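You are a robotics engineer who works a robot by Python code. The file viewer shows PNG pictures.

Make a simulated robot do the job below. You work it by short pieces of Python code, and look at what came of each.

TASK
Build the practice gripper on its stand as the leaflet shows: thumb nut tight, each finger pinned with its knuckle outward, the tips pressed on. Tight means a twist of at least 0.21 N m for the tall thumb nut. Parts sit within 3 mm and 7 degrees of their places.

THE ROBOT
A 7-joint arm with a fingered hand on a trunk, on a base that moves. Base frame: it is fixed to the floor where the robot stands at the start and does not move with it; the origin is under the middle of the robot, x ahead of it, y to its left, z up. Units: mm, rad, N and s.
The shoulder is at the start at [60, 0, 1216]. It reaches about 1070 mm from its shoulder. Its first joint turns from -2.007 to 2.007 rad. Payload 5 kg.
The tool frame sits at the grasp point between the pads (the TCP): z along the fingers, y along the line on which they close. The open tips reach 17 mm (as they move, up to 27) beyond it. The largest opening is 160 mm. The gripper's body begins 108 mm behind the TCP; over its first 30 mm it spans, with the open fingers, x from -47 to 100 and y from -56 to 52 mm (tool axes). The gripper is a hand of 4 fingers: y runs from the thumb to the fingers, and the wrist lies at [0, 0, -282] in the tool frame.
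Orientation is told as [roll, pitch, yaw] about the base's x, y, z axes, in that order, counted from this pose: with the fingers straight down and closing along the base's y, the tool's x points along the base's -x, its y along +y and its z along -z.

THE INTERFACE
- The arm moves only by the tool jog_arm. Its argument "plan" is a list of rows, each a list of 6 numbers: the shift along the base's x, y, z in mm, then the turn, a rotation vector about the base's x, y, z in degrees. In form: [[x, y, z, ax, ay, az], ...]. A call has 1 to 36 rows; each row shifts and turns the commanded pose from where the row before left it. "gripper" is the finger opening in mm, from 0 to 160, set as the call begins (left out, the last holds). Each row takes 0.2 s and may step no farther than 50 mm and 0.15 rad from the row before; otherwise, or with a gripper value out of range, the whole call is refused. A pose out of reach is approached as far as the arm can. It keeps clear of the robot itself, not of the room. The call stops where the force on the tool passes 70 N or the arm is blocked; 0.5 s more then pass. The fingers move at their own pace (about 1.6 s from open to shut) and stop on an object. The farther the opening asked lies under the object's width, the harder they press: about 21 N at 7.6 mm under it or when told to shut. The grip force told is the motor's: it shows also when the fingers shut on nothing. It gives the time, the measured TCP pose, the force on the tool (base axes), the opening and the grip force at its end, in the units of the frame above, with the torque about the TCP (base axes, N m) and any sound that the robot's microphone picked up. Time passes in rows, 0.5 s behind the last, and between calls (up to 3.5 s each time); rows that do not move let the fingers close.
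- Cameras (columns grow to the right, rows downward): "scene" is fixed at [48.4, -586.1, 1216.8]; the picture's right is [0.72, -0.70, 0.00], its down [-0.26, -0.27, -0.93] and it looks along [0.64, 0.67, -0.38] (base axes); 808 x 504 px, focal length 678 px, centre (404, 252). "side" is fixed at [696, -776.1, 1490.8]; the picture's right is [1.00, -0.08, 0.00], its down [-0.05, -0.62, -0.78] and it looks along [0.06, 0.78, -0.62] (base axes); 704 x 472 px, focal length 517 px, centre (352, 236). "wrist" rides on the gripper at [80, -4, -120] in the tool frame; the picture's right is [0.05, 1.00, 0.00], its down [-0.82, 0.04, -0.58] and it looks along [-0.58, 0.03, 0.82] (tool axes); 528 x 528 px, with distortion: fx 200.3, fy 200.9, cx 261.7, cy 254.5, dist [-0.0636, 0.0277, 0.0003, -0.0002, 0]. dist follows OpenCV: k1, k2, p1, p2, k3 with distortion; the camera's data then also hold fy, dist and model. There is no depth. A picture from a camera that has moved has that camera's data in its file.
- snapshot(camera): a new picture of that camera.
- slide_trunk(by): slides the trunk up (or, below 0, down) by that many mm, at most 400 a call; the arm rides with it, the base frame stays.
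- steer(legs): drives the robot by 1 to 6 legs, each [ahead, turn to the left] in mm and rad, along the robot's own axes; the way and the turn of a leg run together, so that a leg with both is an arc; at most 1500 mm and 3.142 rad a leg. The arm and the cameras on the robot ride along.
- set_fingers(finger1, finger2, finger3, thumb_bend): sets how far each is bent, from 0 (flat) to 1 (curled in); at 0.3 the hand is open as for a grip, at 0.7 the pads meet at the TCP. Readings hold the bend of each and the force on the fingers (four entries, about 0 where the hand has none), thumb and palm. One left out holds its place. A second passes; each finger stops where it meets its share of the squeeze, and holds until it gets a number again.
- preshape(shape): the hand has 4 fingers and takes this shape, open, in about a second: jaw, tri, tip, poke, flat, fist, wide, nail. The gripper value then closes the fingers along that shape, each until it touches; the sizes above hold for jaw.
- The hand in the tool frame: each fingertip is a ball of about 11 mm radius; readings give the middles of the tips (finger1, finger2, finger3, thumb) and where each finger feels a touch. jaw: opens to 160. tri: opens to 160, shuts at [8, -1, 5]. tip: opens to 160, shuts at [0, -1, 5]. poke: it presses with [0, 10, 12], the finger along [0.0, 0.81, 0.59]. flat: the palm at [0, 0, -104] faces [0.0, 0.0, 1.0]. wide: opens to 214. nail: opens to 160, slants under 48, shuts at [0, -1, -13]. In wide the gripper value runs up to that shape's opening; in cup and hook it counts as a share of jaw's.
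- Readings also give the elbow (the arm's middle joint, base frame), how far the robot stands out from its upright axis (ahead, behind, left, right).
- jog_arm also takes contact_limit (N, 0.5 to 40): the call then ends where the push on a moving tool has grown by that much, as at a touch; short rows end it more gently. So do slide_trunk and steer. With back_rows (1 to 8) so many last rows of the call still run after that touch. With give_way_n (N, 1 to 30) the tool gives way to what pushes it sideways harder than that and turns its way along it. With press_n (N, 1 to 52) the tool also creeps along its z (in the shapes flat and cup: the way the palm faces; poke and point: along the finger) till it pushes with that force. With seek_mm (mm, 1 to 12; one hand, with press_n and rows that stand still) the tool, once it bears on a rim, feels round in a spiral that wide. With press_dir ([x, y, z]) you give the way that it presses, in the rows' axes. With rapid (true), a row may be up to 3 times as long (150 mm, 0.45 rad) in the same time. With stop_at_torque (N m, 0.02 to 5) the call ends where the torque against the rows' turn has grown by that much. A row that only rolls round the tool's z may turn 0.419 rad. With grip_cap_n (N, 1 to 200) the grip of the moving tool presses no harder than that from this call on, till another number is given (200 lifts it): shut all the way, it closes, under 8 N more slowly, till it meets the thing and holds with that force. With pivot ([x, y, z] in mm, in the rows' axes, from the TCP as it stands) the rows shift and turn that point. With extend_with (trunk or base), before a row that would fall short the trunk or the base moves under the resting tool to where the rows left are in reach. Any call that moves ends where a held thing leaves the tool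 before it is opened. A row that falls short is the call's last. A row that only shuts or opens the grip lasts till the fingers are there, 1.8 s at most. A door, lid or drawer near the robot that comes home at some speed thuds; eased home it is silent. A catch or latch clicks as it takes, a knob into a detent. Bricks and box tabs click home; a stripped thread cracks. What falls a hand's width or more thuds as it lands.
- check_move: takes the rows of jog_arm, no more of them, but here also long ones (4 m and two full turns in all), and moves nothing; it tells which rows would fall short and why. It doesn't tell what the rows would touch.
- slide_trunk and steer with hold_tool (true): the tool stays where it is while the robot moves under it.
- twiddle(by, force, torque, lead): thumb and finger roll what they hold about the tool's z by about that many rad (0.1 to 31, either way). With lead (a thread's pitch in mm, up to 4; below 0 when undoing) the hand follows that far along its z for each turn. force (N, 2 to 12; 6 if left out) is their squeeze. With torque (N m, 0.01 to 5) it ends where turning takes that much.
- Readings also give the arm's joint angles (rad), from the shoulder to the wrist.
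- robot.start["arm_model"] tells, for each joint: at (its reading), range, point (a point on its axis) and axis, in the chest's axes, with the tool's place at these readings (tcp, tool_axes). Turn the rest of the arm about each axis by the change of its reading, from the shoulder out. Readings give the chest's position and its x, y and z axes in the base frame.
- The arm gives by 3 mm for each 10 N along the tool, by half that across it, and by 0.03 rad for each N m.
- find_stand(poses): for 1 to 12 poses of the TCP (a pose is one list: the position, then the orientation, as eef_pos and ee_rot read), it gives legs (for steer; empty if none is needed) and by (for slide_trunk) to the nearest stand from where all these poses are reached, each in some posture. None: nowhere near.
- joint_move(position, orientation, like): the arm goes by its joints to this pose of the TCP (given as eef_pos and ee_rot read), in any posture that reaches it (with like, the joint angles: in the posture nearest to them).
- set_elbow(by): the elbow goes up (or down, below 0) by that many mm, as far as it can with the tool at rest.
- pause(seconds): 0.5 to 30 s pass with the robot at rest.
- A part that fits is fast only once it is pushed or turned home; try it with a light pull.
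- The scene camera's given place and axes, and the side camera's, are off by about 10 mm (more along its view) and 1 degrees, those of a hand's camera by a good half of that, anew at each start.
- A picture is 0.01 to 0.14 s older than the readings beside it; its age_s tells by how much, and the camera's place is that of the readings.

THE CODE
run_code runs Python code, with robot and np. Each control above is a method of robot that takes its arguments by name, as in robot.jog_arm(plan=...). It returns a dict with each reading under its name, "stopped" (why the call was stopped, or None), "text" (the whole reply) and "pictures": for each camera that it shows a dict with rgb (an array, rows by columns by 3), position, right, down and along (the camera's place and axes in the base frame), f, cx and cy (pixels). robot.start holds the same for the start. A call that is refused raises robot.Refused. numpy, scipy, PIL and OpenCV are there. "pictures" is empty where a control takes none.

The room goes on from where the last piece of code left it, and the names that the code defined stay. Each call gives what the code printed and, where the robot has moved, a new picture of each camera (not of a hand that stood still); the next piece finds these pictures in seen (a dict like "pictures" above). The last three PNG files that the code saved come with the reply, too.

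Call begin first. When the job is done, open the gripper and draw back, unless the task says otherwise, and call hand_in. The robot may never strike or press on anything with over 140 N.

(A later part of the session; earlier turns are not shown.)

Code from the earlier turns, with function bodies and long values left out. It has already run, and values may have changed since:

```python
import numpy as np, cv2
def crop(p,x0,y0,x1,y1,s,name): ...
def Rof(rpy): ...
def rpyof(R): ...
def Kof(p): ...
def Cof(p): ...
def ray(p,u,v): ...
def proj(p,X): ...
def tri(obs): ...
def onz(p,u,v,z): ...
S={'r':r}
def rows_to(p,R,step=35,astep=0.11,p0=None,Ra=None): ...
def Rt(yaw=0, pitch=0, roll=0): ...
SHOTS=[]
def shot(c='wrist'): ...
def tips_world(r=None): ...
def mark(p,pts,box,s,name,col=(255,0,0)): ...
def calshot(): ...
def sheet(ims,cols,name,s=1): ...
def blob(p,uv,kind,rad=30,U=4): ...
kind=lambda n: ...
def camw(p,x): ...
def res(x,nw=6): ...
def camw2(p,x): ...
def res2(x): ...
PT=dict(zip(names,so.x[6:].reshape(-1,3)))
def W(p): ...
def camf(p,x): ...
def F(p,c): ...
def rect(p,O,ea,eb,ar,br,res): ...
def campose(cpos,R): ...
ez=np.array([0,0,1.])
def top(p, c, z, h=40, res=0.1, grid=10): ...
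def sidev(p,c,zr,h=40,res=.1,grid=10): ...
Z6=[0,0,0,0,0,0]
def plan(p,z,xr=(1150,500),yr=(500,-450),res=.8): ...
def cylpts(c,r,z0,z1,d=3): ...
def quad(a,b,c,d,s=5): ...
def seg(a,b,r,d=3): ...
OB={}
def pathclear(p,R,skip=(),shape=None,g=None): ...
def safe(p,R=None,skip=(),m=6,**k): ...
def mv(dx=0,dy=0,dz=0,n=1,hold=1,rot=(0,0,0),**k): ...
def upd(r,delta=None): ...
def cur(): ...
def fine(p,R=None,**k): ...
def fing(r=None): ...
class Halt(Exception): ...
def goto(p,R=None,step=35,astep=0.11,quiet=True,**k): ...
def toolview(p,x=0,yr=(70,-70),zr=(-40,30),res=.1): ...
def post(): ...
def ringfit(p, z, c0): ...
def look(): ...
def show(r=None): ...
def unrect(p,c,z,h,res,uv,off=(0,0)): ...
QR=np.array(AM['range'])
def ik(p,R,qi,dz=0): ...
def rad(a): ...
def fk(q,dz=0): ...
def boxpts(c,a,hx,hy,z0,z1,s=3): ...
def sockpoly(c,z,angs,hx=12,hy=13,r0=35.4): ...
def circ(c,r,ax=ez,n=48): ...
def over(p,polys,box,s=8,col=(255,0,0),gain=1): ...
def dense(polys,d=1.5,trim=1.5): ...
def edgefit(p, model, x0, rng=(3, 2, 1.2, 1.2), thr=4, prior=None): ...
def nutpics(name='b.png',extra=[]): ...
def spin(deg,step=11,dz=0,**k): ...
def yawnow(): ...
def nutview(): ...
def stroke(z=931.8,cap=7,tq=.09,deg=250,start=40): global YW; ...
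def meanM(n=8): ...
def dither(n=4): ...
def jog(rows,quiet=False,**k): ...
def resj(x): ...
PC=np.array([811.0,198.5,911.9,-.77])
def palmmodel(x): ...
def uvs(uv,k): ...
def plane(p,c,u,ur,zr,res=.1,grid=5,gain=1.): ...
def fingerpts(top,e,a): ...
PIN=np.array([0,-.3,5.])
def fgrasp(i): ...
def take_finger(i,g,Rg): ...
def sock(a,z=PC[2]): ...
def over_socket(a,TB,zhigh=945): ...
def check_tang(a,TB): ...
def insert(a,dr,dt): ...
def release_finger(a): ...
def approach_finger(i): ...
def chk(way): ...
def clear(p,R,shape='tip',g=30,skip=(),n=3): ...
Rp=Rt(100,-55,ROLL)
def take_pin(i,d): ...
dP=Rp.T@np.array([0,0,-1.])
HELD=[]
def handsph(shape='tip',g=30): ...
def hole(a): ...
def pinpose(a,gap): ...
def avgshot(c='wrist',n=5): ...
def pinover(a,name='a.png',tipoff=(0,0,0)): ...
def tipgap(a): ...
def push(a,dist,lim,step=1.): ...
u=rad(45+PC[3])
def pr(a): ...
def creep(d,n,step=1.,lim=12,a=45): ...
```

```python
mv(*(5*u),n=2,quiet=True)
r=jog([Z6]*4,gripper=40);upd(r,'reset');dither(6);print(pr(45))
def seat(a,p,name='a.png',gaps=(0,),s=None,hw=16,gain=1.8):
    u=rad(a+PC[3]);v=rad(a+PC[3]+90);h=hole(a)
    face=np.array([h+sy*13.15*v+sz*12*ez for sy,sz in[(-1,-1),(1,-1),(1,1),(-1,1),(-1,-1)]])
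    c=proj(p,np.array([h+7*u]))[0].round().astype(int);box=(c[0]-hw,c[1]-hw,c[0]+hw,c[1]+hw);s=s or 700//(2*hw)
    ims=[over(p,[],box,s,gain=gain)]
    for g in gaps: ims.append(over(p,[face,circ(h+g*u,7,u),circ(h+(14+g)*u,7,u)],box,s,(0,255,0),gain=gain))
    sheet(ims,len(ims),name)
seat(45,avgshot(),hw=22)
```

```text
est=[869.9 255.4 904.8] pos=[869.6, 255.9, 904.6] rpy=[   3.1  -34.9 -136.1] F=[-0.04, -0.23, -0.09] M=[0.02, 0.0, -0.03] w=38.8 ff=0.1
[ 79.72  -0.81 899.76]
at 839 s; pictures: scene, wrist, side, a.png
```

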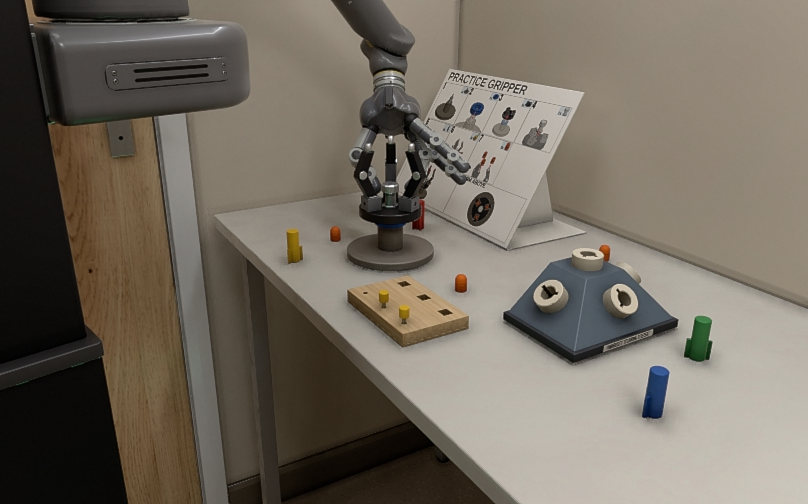

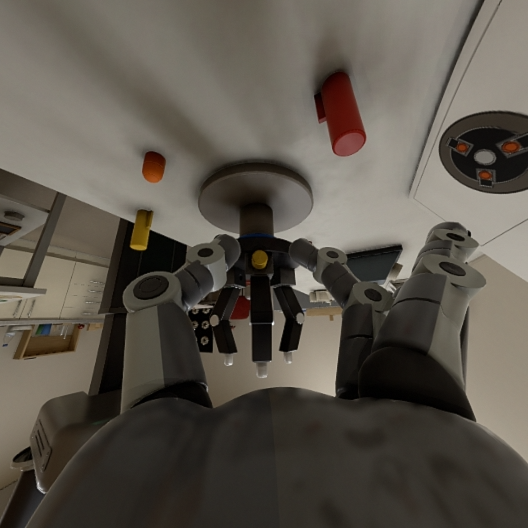

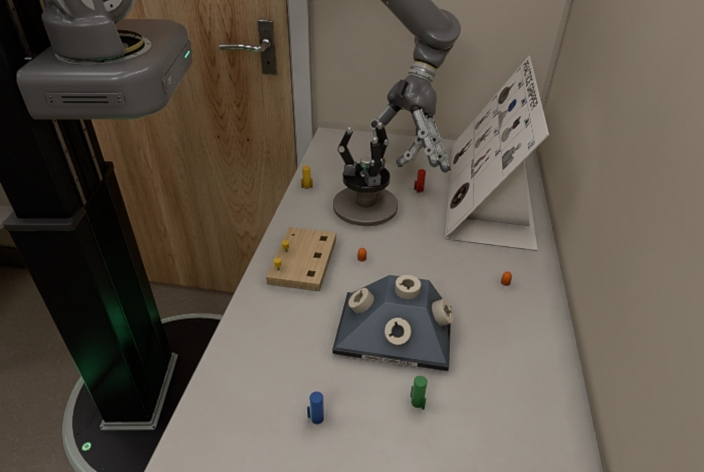

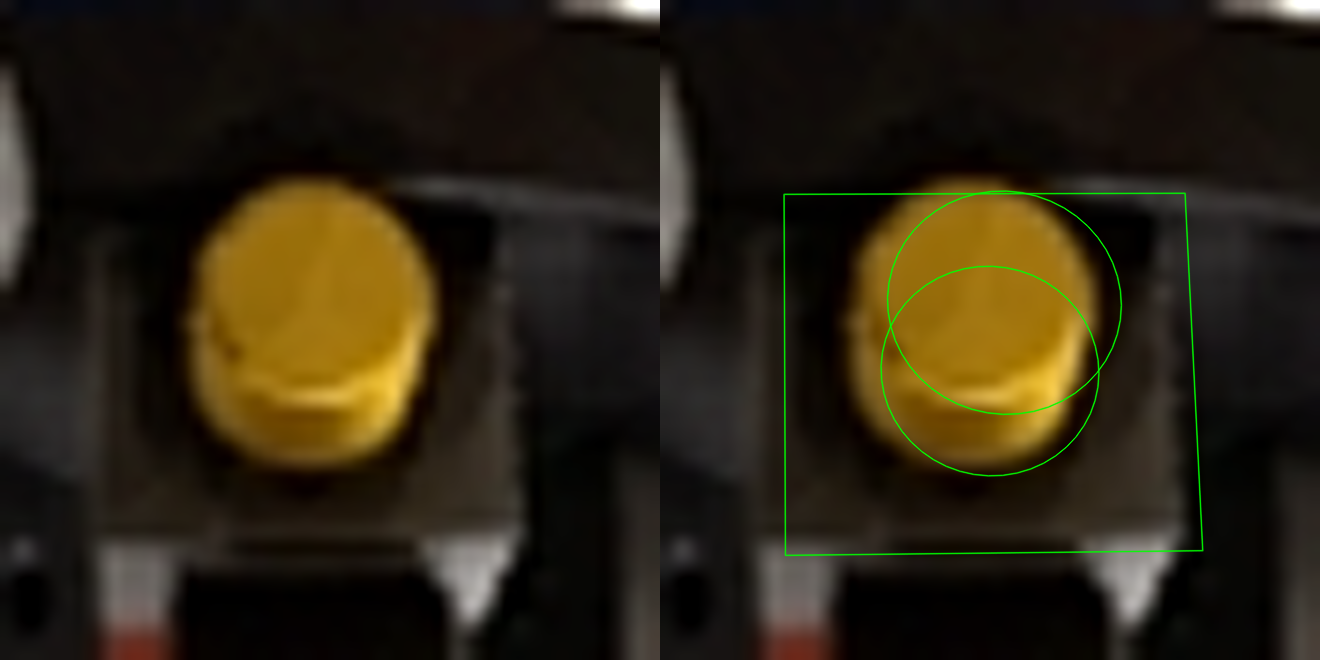

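```python
old=[p for p in SHOTS if p['cam']=='side'];print(len(old),len(SHOTS))
t,Rr=cur()
safe(t+[10,10,100],Rr,gripper=24,m=3,step=15)
safe([900,230,1070],Rt(-135,15))
show()
a=avgshot('side');b=old[-3]
sheet([a['rgb'][120:235,320:420],b['rgb'][120:235,320:420]],2,'a.png',7)
p=avgshot();seat(45,p,'b.png',hw=30)
```

```text
72 337
est=[ 899.8  229.9 1070.1] pos=[899.3, 229.6, 1070.2] rpy=[   0.1  -14.8 -135. ] F=[-0.3, 0.1, 0.4] M=[-0.01, 0.01, -0.01] w=23.0 ff=0.0
at 842 s; pictures: scene, wrist, side, a.png, b.png
```

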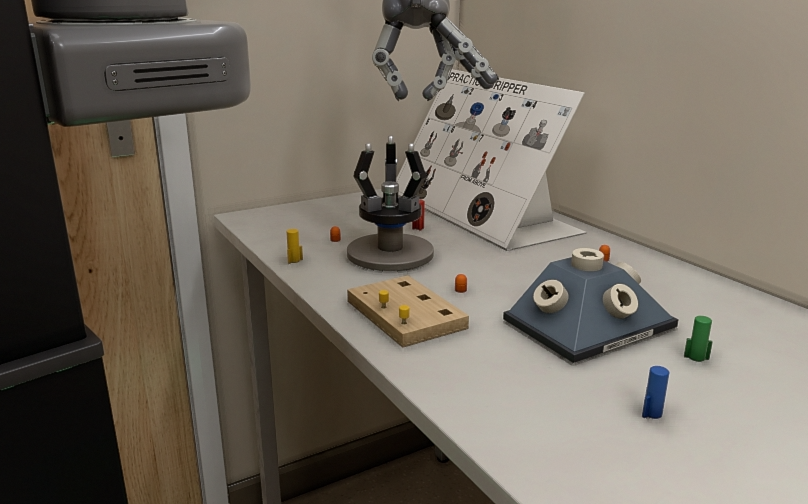

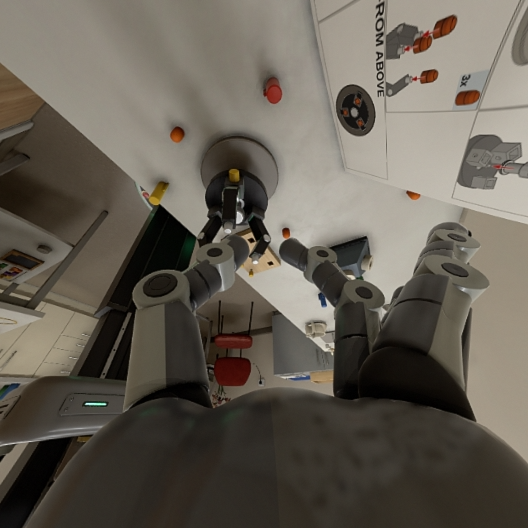

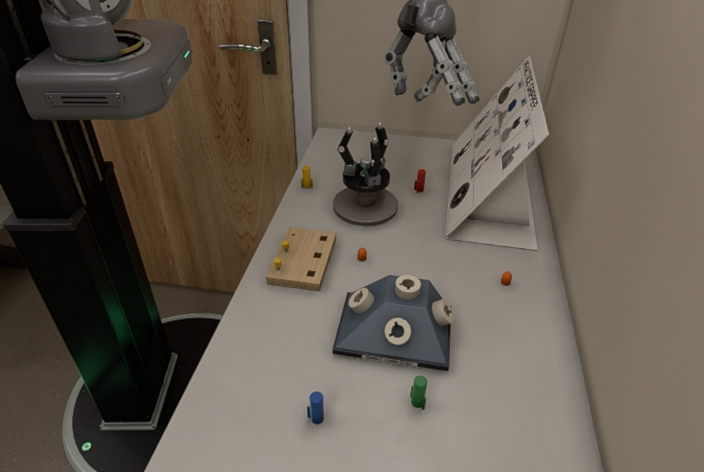

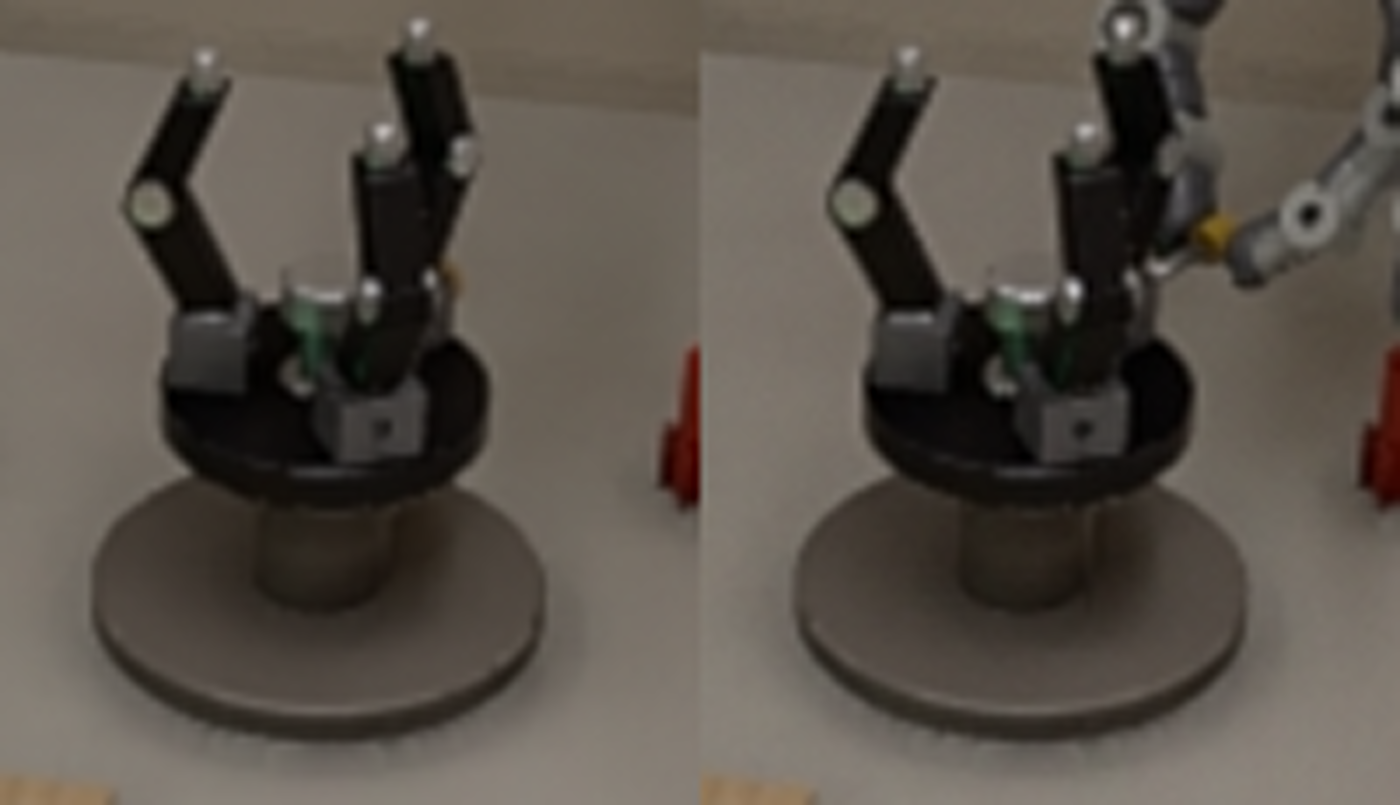

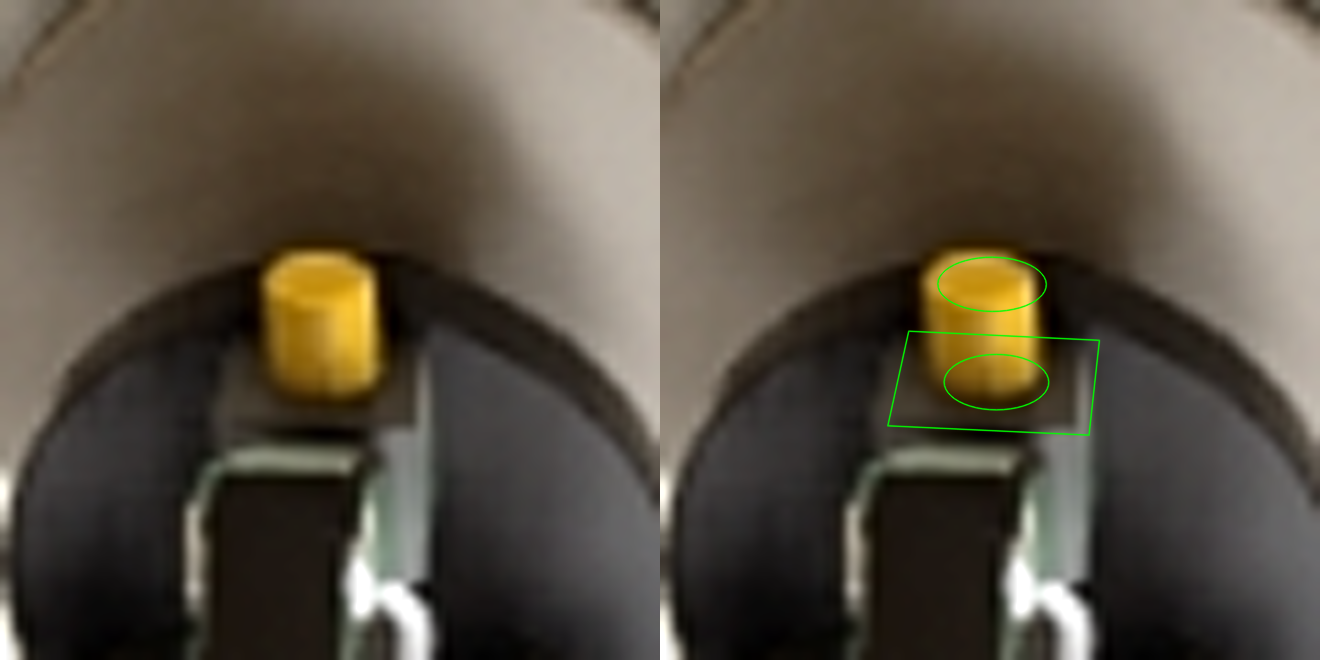

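```python
def addhead(a):
    u=rad(a+PC[3]);OB[f'H{a}']=np.vstack([circ(hole(a)+k*u,7,u) for k in (2,7,14)])
addhead(45)
safe([850,60,1070],Rt(-70));safe([700,50,1040],Rt(10));safe([660,60,970],Rt(70,-25))
g=np.r_[PT['p2'][:2],838]-Rp@PIN
safe(g+[0,0,70],Rp);safe(g+[0,0,28],Rp,step=12,m=3);dither();fine(g+[0,0,24],Rp);show();post()
p=avgshot();sheet([top(p,PT['p2'],842.5,20,.07,5)],1,'a.png')
```

```text
est=[632.7  32.1 864.4] pos=[633.1, 31.7, 863.3] rpy=[  2.9  54.9 100. ] F=[-0.1, 0.1, -0.2] M=[-0.02, 0.01, 0.0] w=23.0 ff=0.0
  q [-0.77, 1.197, -0.145, 2.271, -1.477, 0.817, -1.499] elbow [643.6, 354.7, 1405.5] chest z 1302.3
at 856 s; pictures: scene, wrist, side, a.png
```

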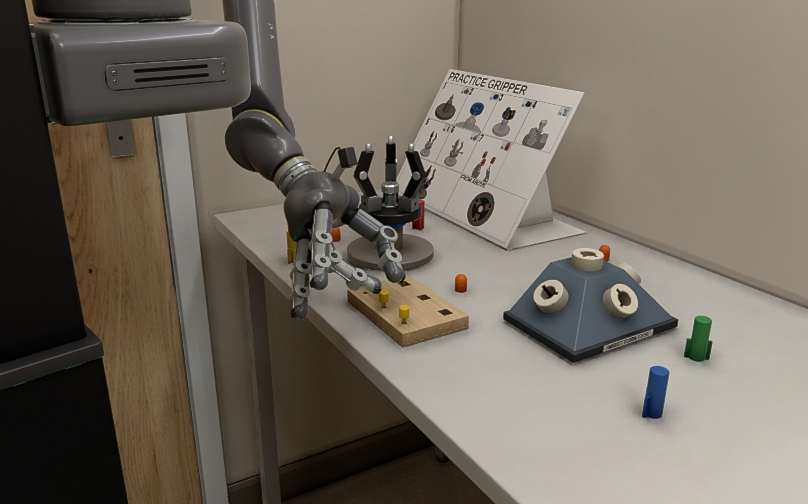

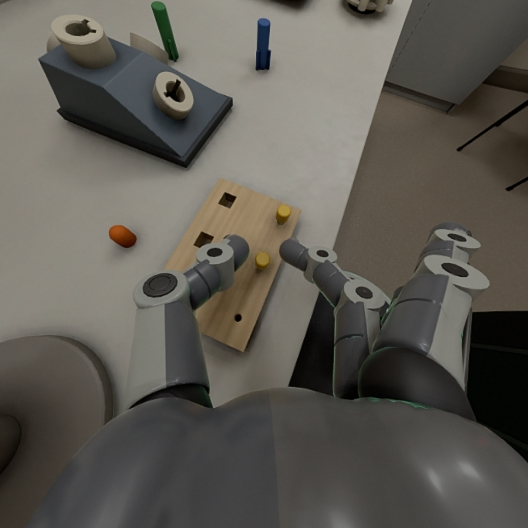

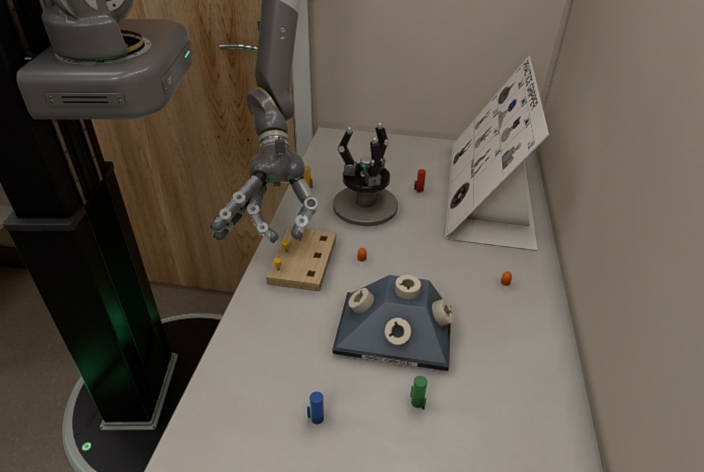

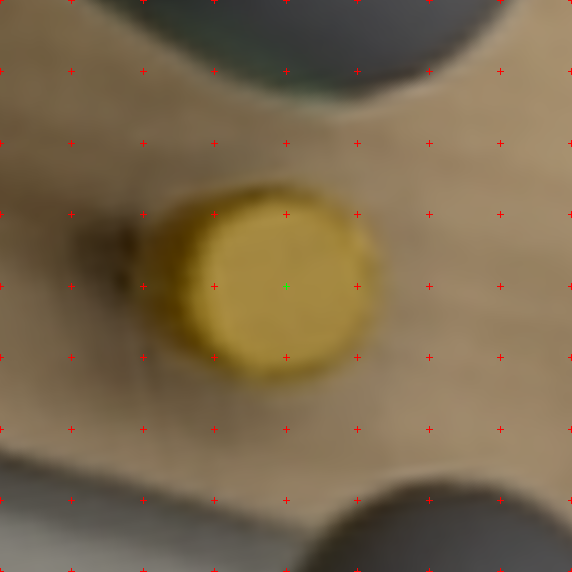

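```python
g75,R75=pinpose(-75,8);g165,R165=pinpose(165,8)
print(g75,g165)
print('direct -75:',chk([([633,32,930],Rp),([700,20,1000],Rt(102,0)),(g75+[10,-30,80],R75),(g75,R75)]))
print('165:',chk([([633,32,930],Rp),([660,60,1000],Rt(70,-25)),([700,150,1060],Rt(10,10)),(g165+[-20,5,80],R165),(g165,R165)]))
print(clear(g75,R75,g=14),clear(g165,R165,g=14))
q=np.array(S['r']['joint angles'])
print(QR)
for dz in (0,87,160):
    for nm,(gg,RR) in dict(a=(g75,R75),b=(g165,R165)).items():
        s=ik(gg,RR,q,dz);print(dz,nm,s[0].round(2),round(s[1],1),s[2].round())
```

```text
[833.97 107.79 904.1 ] [720.96 223.96 904.1 ]
direct -75: would fall short: row 4, 5 (row 4: joint 7 at its end (1 is at the shoulder); short by 113.0 mm and 0.436 rad; another posture of the arm reaches the last pose; with extend_with the robot looks for a place from which the rows are in reach)
fingertips at the last pose, as now bent (base frame): [[724.0, 41.0, 905.0], [812.0, 105.0, 900.0], [711.0, 89.0, 939.0], [858.0, 117.0, 900.0]]
165: would fall short: row 5, 6 (row 5: joint 4 at its end (1 is at the shoulder); short by 107.0 mm and 0.611 rad; another posture of the arm reaches the last pose; with extend_with the robot looks for a place from which the rows are in reach)
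fingertips at the last pose, as now bent (base frame): [[719.0, 353.0, 905.0], [730.0, 244.0, 900.0], [767.0, 340.0, 939.0], [718.0, 199.0, 900.0]]
[(30.2, 'palmS', (0, -19, 4)), (36.9, 'F-75', (0, -19, 4)), (57.5, 'rack', (30, 95, 4))] [(29.4, 'palmS', (0, -19, 4)), (36.9, 'F165', (0, -19, 4)), (41.8, 'yellow', (30, 95, 4))]
[[-1.95  1.95]
 [-0.31  2.71]
 [-2.57  2.57]
 [ 0.03  2.57]
 [-2.86  2.86]
 [-2.86  2.86]
 [-3.    3.  ]]
0 a [-0.15  1.11 -0.51  1.68 -1.67 -1.42 -0.91] 0.0 [ 719.  132. 1444.]
0 b [-0.64  0.87  0.01  2.56  0.84 -0.98 -0.97] 0.0 [ 624.  293. 1523.]
87 a [-0.12  1.3  -0.47  1.56 -1.61 -1.36 -0.98] 0.0 [ 740.  124. 1459.]
87 b [-0.65  1.15 -0.    2.4   0.82 -1.11 -0.83] 0.0 [ 662.  323. 1510.]
160 a [-0.1   1.47 -0.45  1.41 -1.56 -1.33 -1.  ] 0.0 [ 746.  116. 1466.]
160 b [-0.66  1.36 -0.01  2.24  0.82 -1.15 -0.78] 0.0 [ 675.  335. 1504.]
at 856 s; pictures: scene, wrist, side
```

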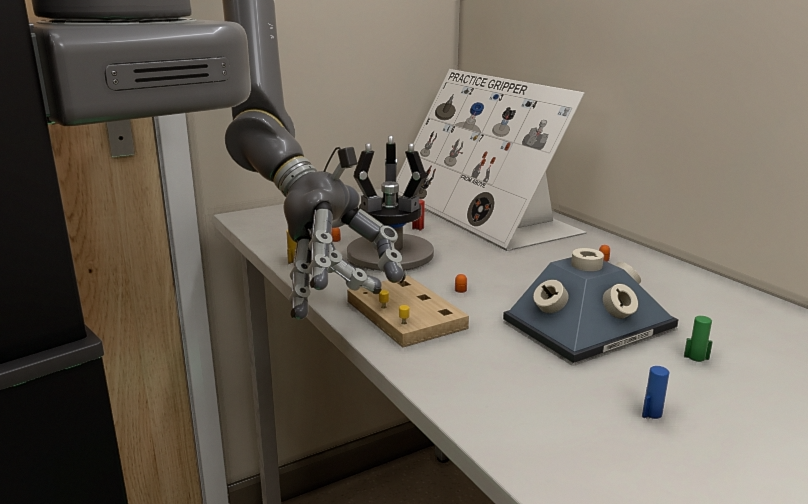

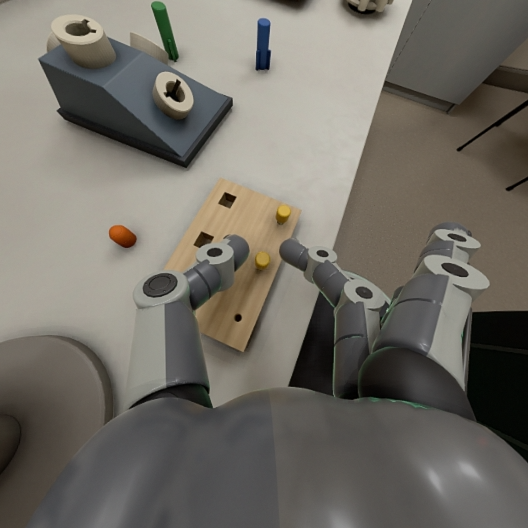

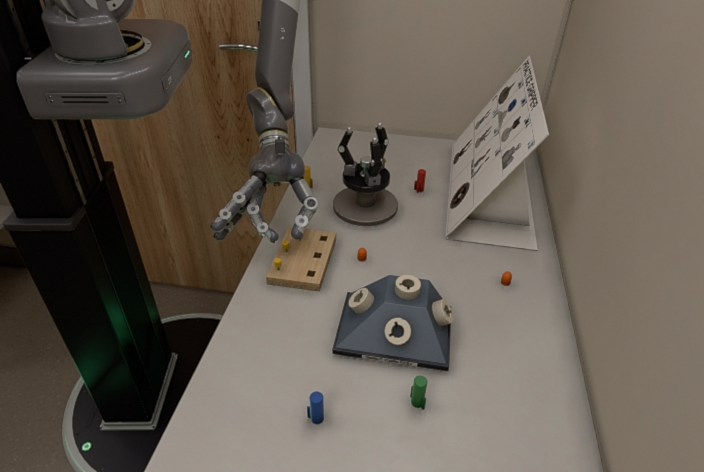

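```python
way75=[([633,32,930],Rp),([660,60,970],Rt(70,-25)),([700,50,1040],Rt(10)),([800,30,1060],Rt(-70)),([810,20,1060],Rt(-140,5)),([820,20,1050],Rt(-200,15)),(g75+[10,-30,90],R75),(g75,R75),pinpose(-75,-26)]
print(chk(way75))
print(Rp@np.array([0,0,1]),Rp@dP)
```

```text
every row is in reach
fingertips at the last pose, as now bent (base frame): [[715.0, 74.0, 905.0], [804.0, 138.0, 900.0], [703.0, 122.0, 939.0], [849.0, 150.0, 900.0]]
[ 0.09 -0.81 -0.57] [-0. -0. -1.]
at 856 s; pictures: scene, wrist, side
```

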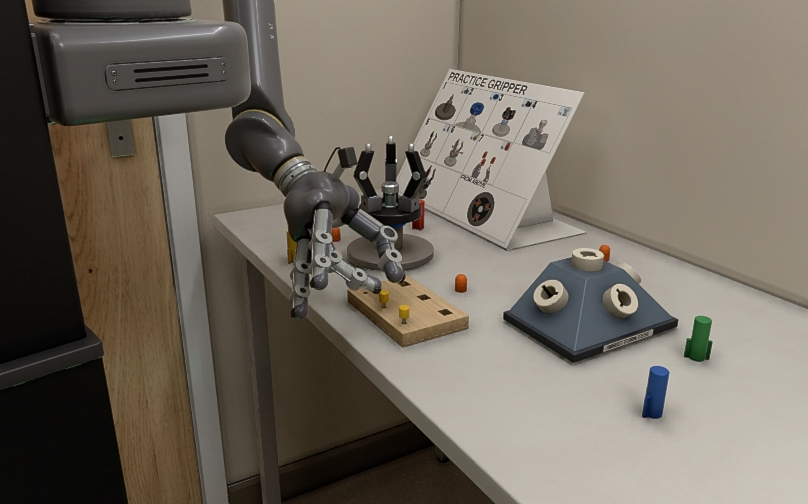

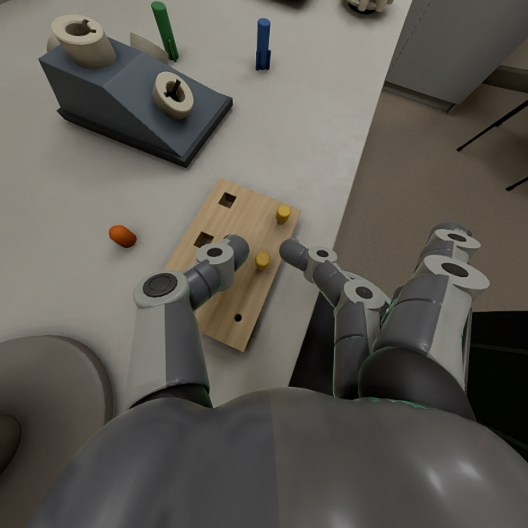

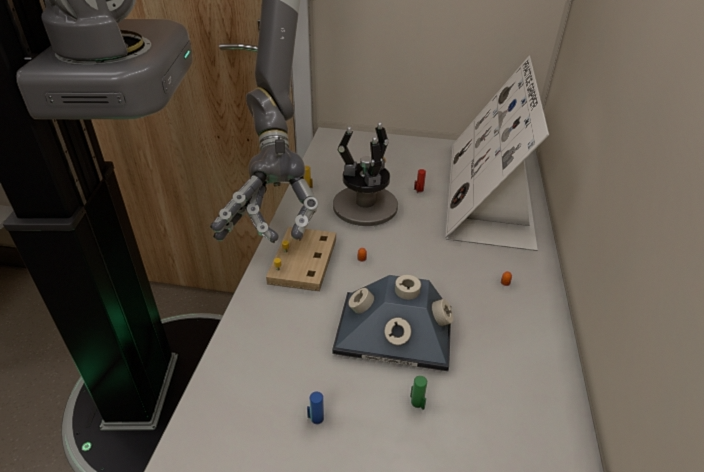

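```python
take_pin(2,np.array([.15,.35]))
```

```text
est=[632.8  32.9 840.2] pos=[633.1, 33.6, 839.5] rpy=[  3.6  55.4 100.2] F=[0.3, 0.8, 0.7] M=[-0.04, -0.02, 0.02] w=23.0 ff=0.1
   tips [[30.6, 124.7, -16.0], [0.3, 21.5, 6.1], [-29.9, 125.7, -14.9], [-0.2, -25.6, 3.9]] ff [0.0, 0.0, 0.0, 0.1, 0.0, 0.0] touch None
est=[632.9  32.8 840.4] pos=[633.4, 32.7, 841.3] rpy=[  3.8  55.2 100.2] F=[-0.02, 0.06, 0.16] M=[0.0, 0.0, 0.02] w=8.9 ff=11.7
   tips [[29.7, 99.2, 3.7], [0.7, 14.4, 6.3], [-30.2, 94.5, 4.2], [-0.2, -16.1, 3.7]] ff [0.0, 11.0, 0.0, 0.0, 11.0, 0.0] touch [None, [0.4, 7.0, 5.4], None, [-0.4, -6.8, 3.4]]
est=[632.9  32.8 870.3] pos=[632.9, 32.7, 869.8] rpy=[  3.6  55.3 100.2] F=[-0.2, 0.6, -0.2] M=[0.03, 0.0, 0.03] w=8.9 ff=12.6
   tips [[29.7, 99.2, 3.7], [0.7, 14.4, 6.3], [-30.2, 94.5, 4.2], [-0.2, -16.1, 3.7]] ff [0.1, 11.0, 0.0, 0.0, 10.9, 0.0] touch [None, [-0.8, 7.1, 6.3], None, [-0.3, -5.8, 3.8]]
[633.83  28.85 882.05]
at 865 s; pictures: scene, wrist, side, a.png, b.png
```

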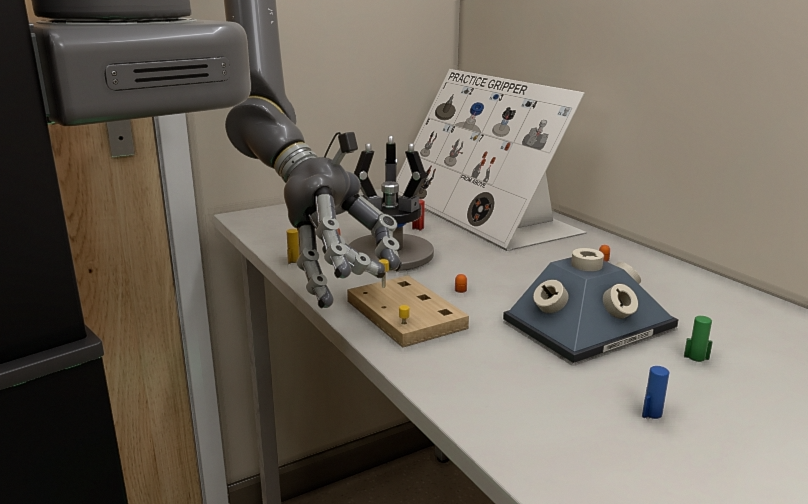

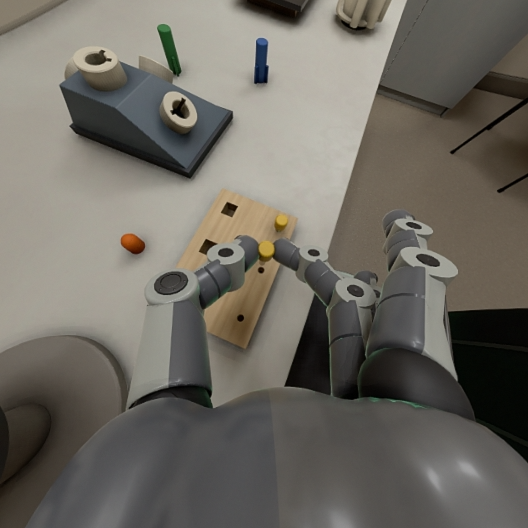

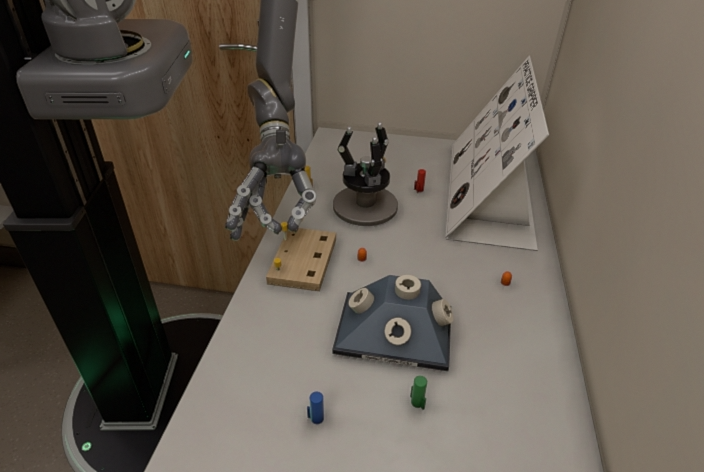

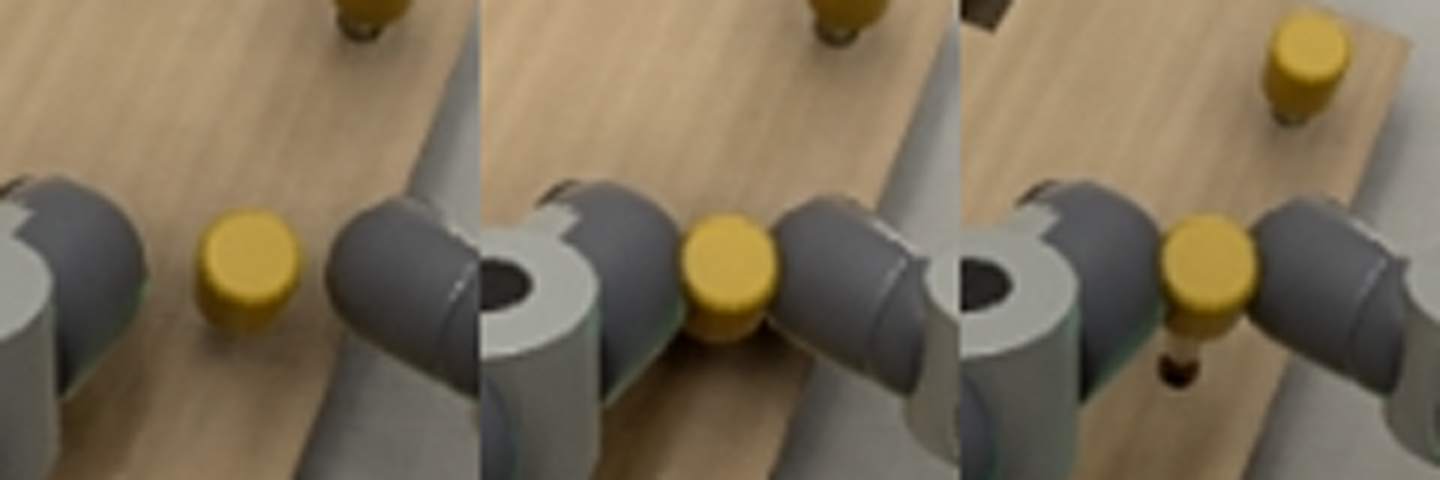

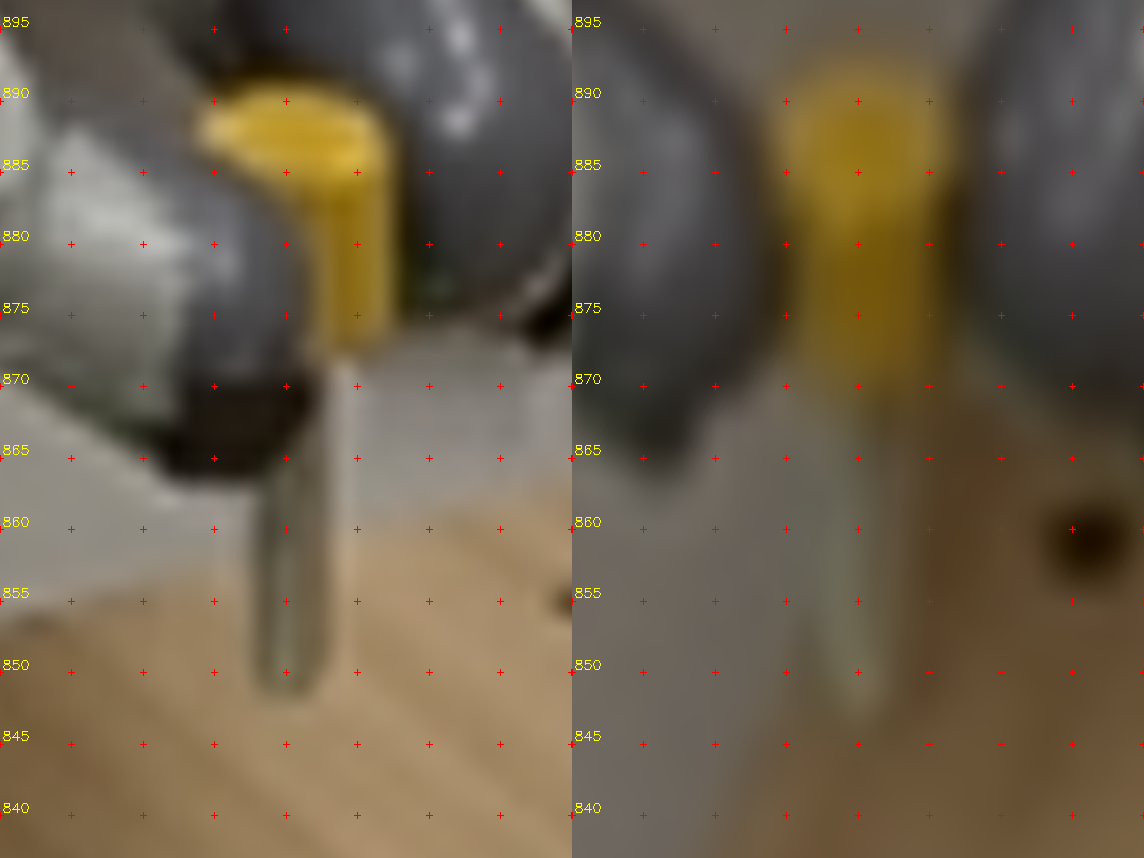

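```python
PINH=np.array([np.r_[PIN+k*dP,4] for k in (10,20,28,33)])
HELD[:]=[PINH]
def crop(): return shot()['rgb'][215:295,225:305]
ims=[crop()]
for p_,R_ in way75[:7]:
    safe(p_,R_,step=12,astep=.07);ims.append(crop());print(np.round(cur()[0]),S['r']['width'],S['r']['finger forces'])
    if S['r']['width']<7: break
sheet(ims,4,'a.png',4);post()
```

```text
[633.  32. 930.] 8.9 [0.0, 11.0, 0.0, 0.0, 11.0, 0.0]
[660.  61. 970.] 8.9 [0.0, 10.9, 0.1, 0.0, 11.0, 0.0]
[ 700.   50. 1040.] 9.3 [0.1, 12.0, 0.1, 0.0, 12.1, 0.1]
[ 801.   30. 1060.] 9.3 [0.0, 12.2, 0.0, 0.0, 12.1, 0.0]
[ 811.   20. 1060.] 9.3 [0.0, 12.0, 0.0, 0.0, 12.1, 0.0]
[ 820.   20. 1050.] 9.3 [0.0, 12.1, 0.0, 0.0, 12.0, 0.0]
[844.  78. 994.] 9.3 [0.0, 12.2, 0.1, 0.0, 12.1, 0.0]
  q [-0.201, 0.995, -0.661, 1.682, 0.524, 1.628, 1.377] elbow [697.6, 138.8, 1486.4] chest z 1302.8
at 888 s; pictures: scene, wrist, side, a.png
```

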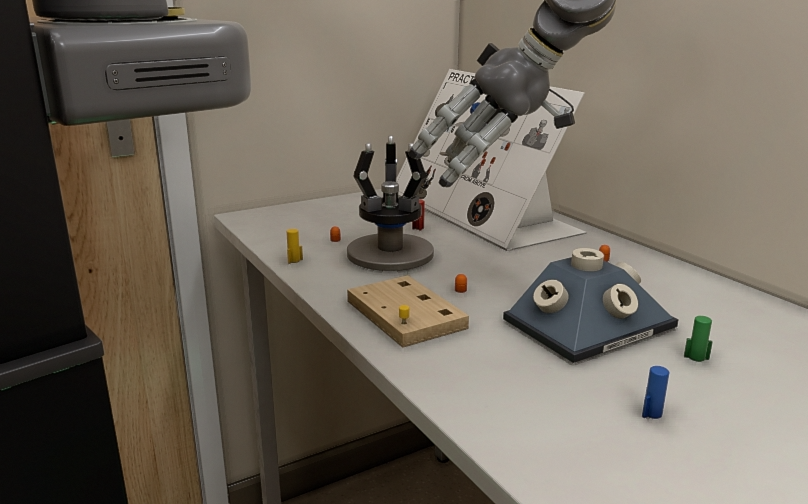

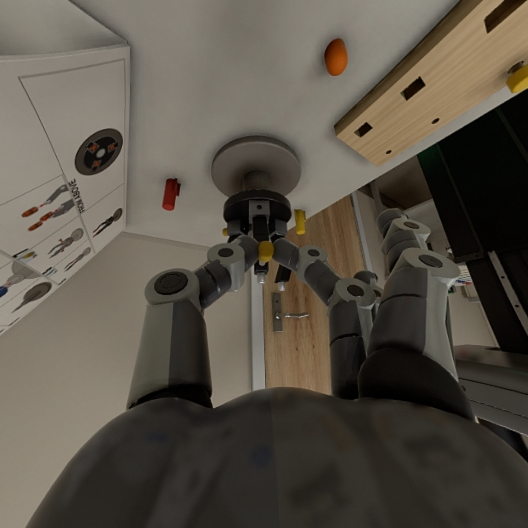

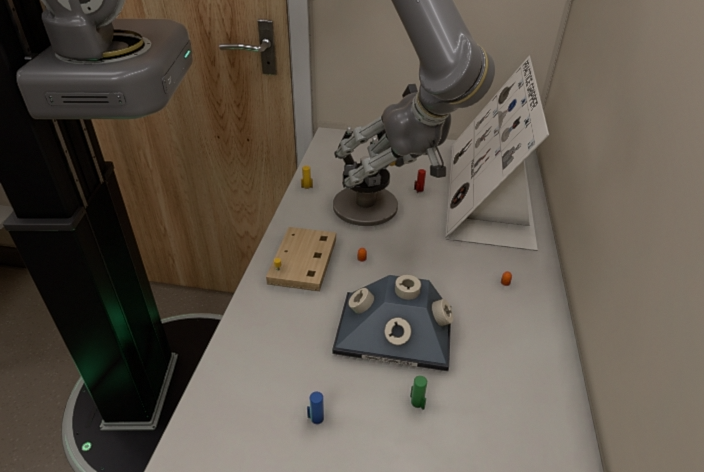

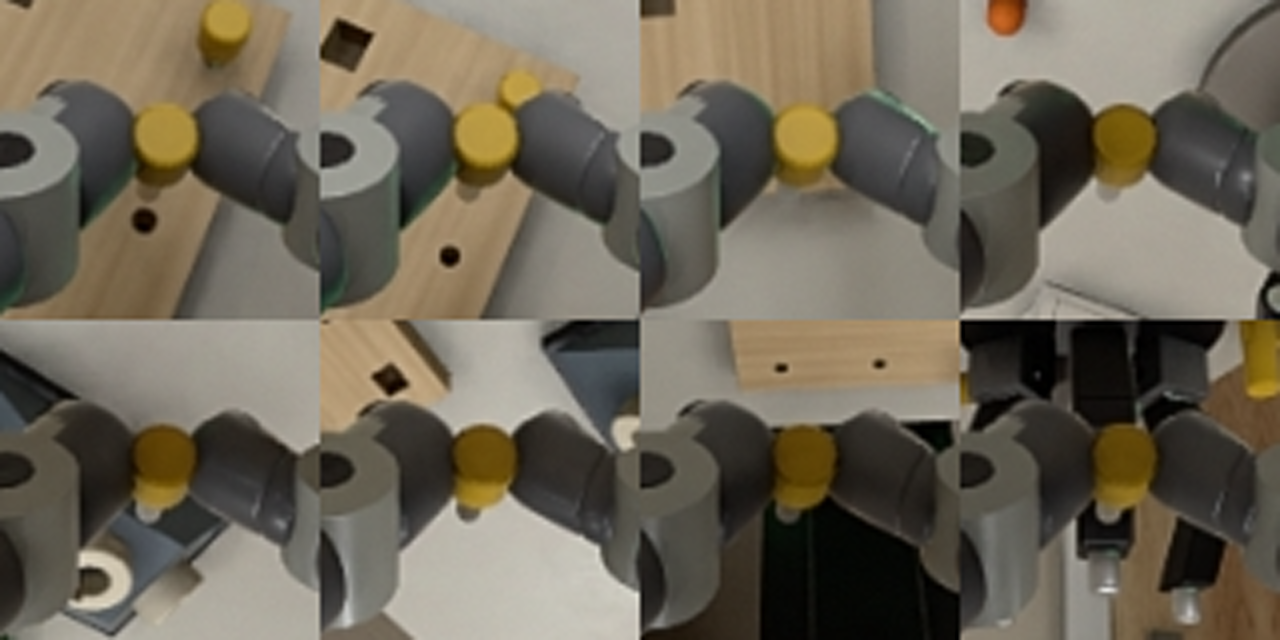

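```python
safe(g75+[0,0,25],R75,step=10,m=1);dither(2);fine(g75,R75);dither(4);fine(g75,R75);show()
pinover(-75)
u=rad(-75+PC[3]);v=rad(15+PC[3])
ps=avgshot('scene');pd=avgshot('side')
sheet([plane(q,hole(-75),u,(-15,55),(880,925),.1,5,1.5) for q in (ps,pd)],2,'b.png')
```

```text
est=[834.1 107.6 904.4] pos=[834.4, 107.1, 905.0] rpy=[  3.2 -35.  104.3] F=[-0.5, 1.0, -0.7] M=[0.01, -0.01, 0.0] w=9.3 ff=11.9
model tip-hole (radial,tang,z) 8.22 0.01 0.22 px/mm 0.9818446923873982
at 896 s; pictures: scene, wrist, side, a.png, b.png
```

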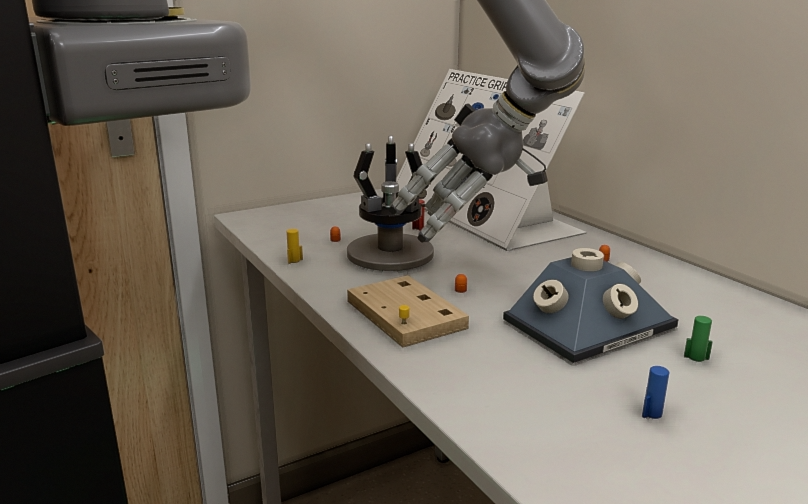

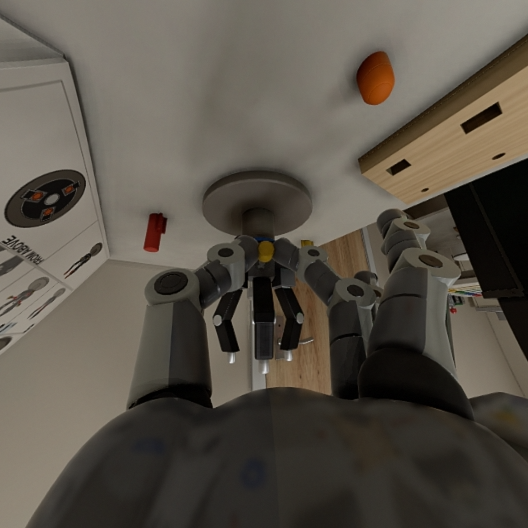

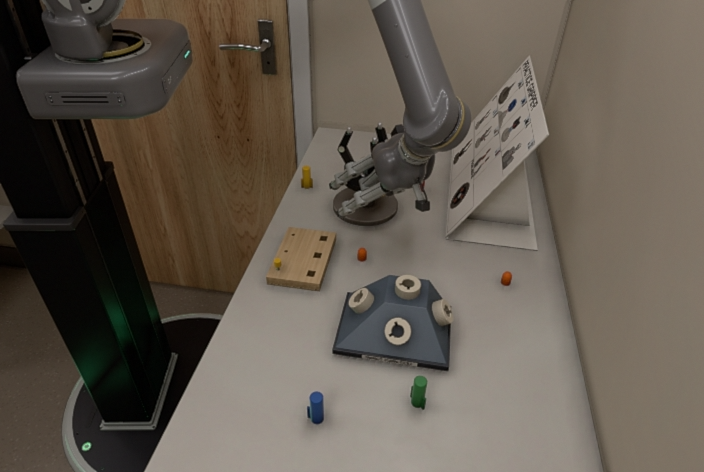

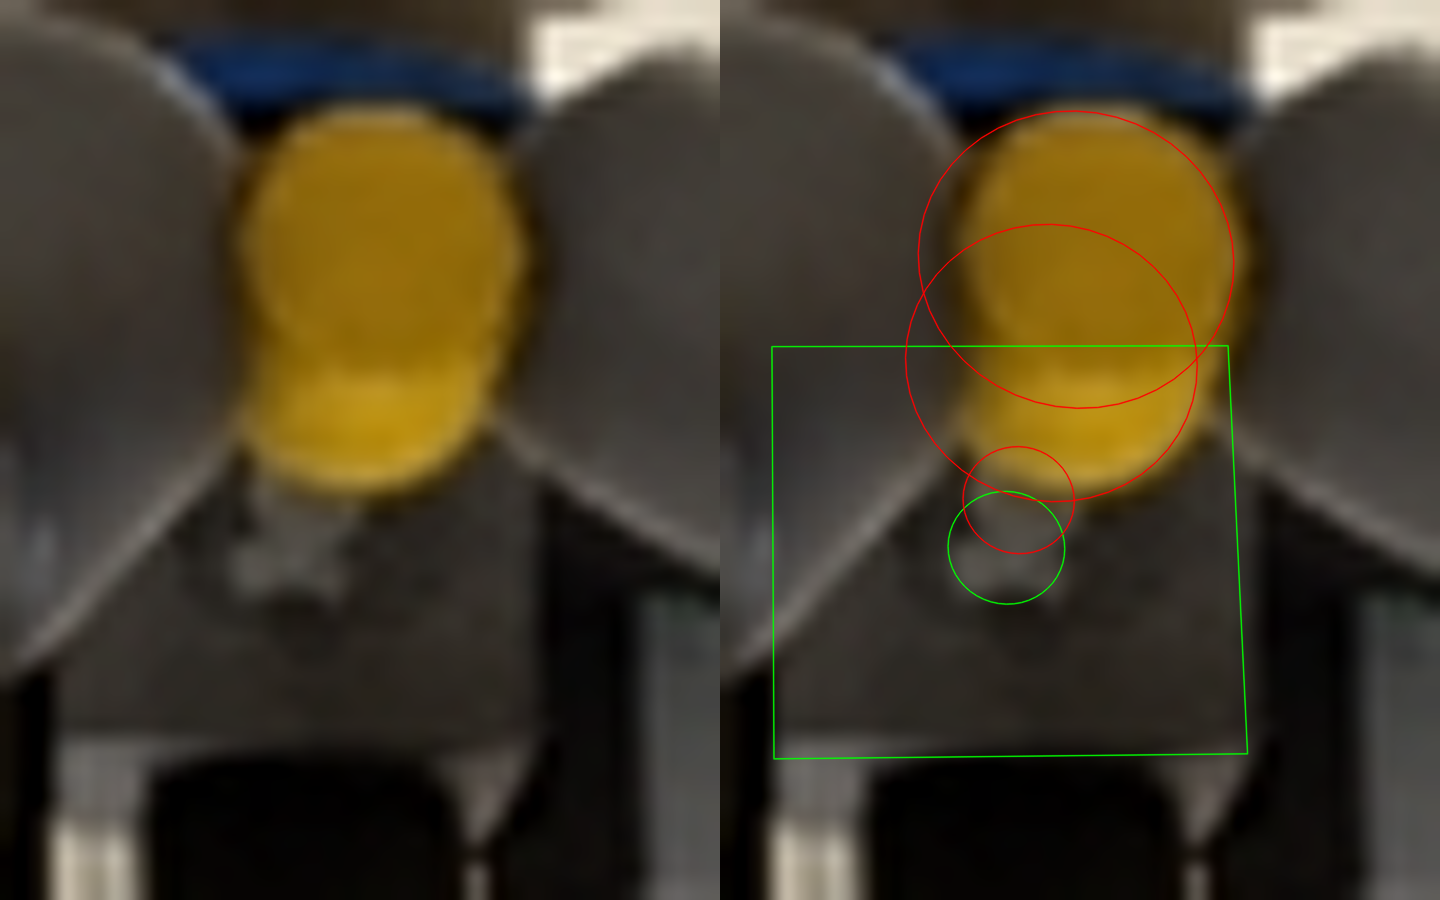

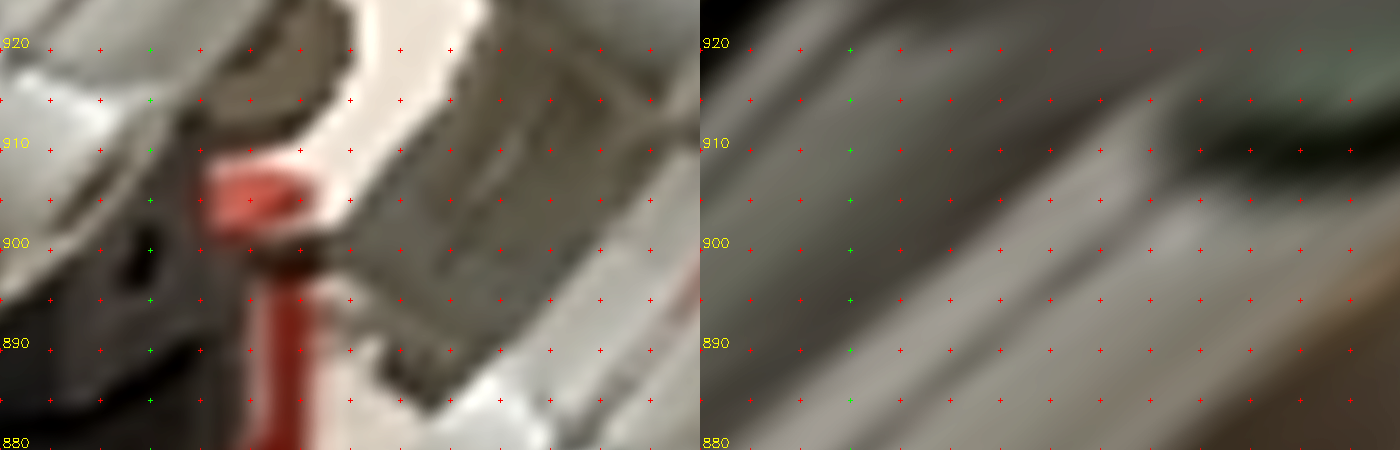

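```python
mv(*(24*u),n=5,quiet=True);dither(2)
pinover(-75)
```

```text
model tip-hole (radial,tang,z) 32.38 -0.17 0.2 px/mm 0.881330188808082
at 898 s; pictures: scene, wrist, side, a.png
```

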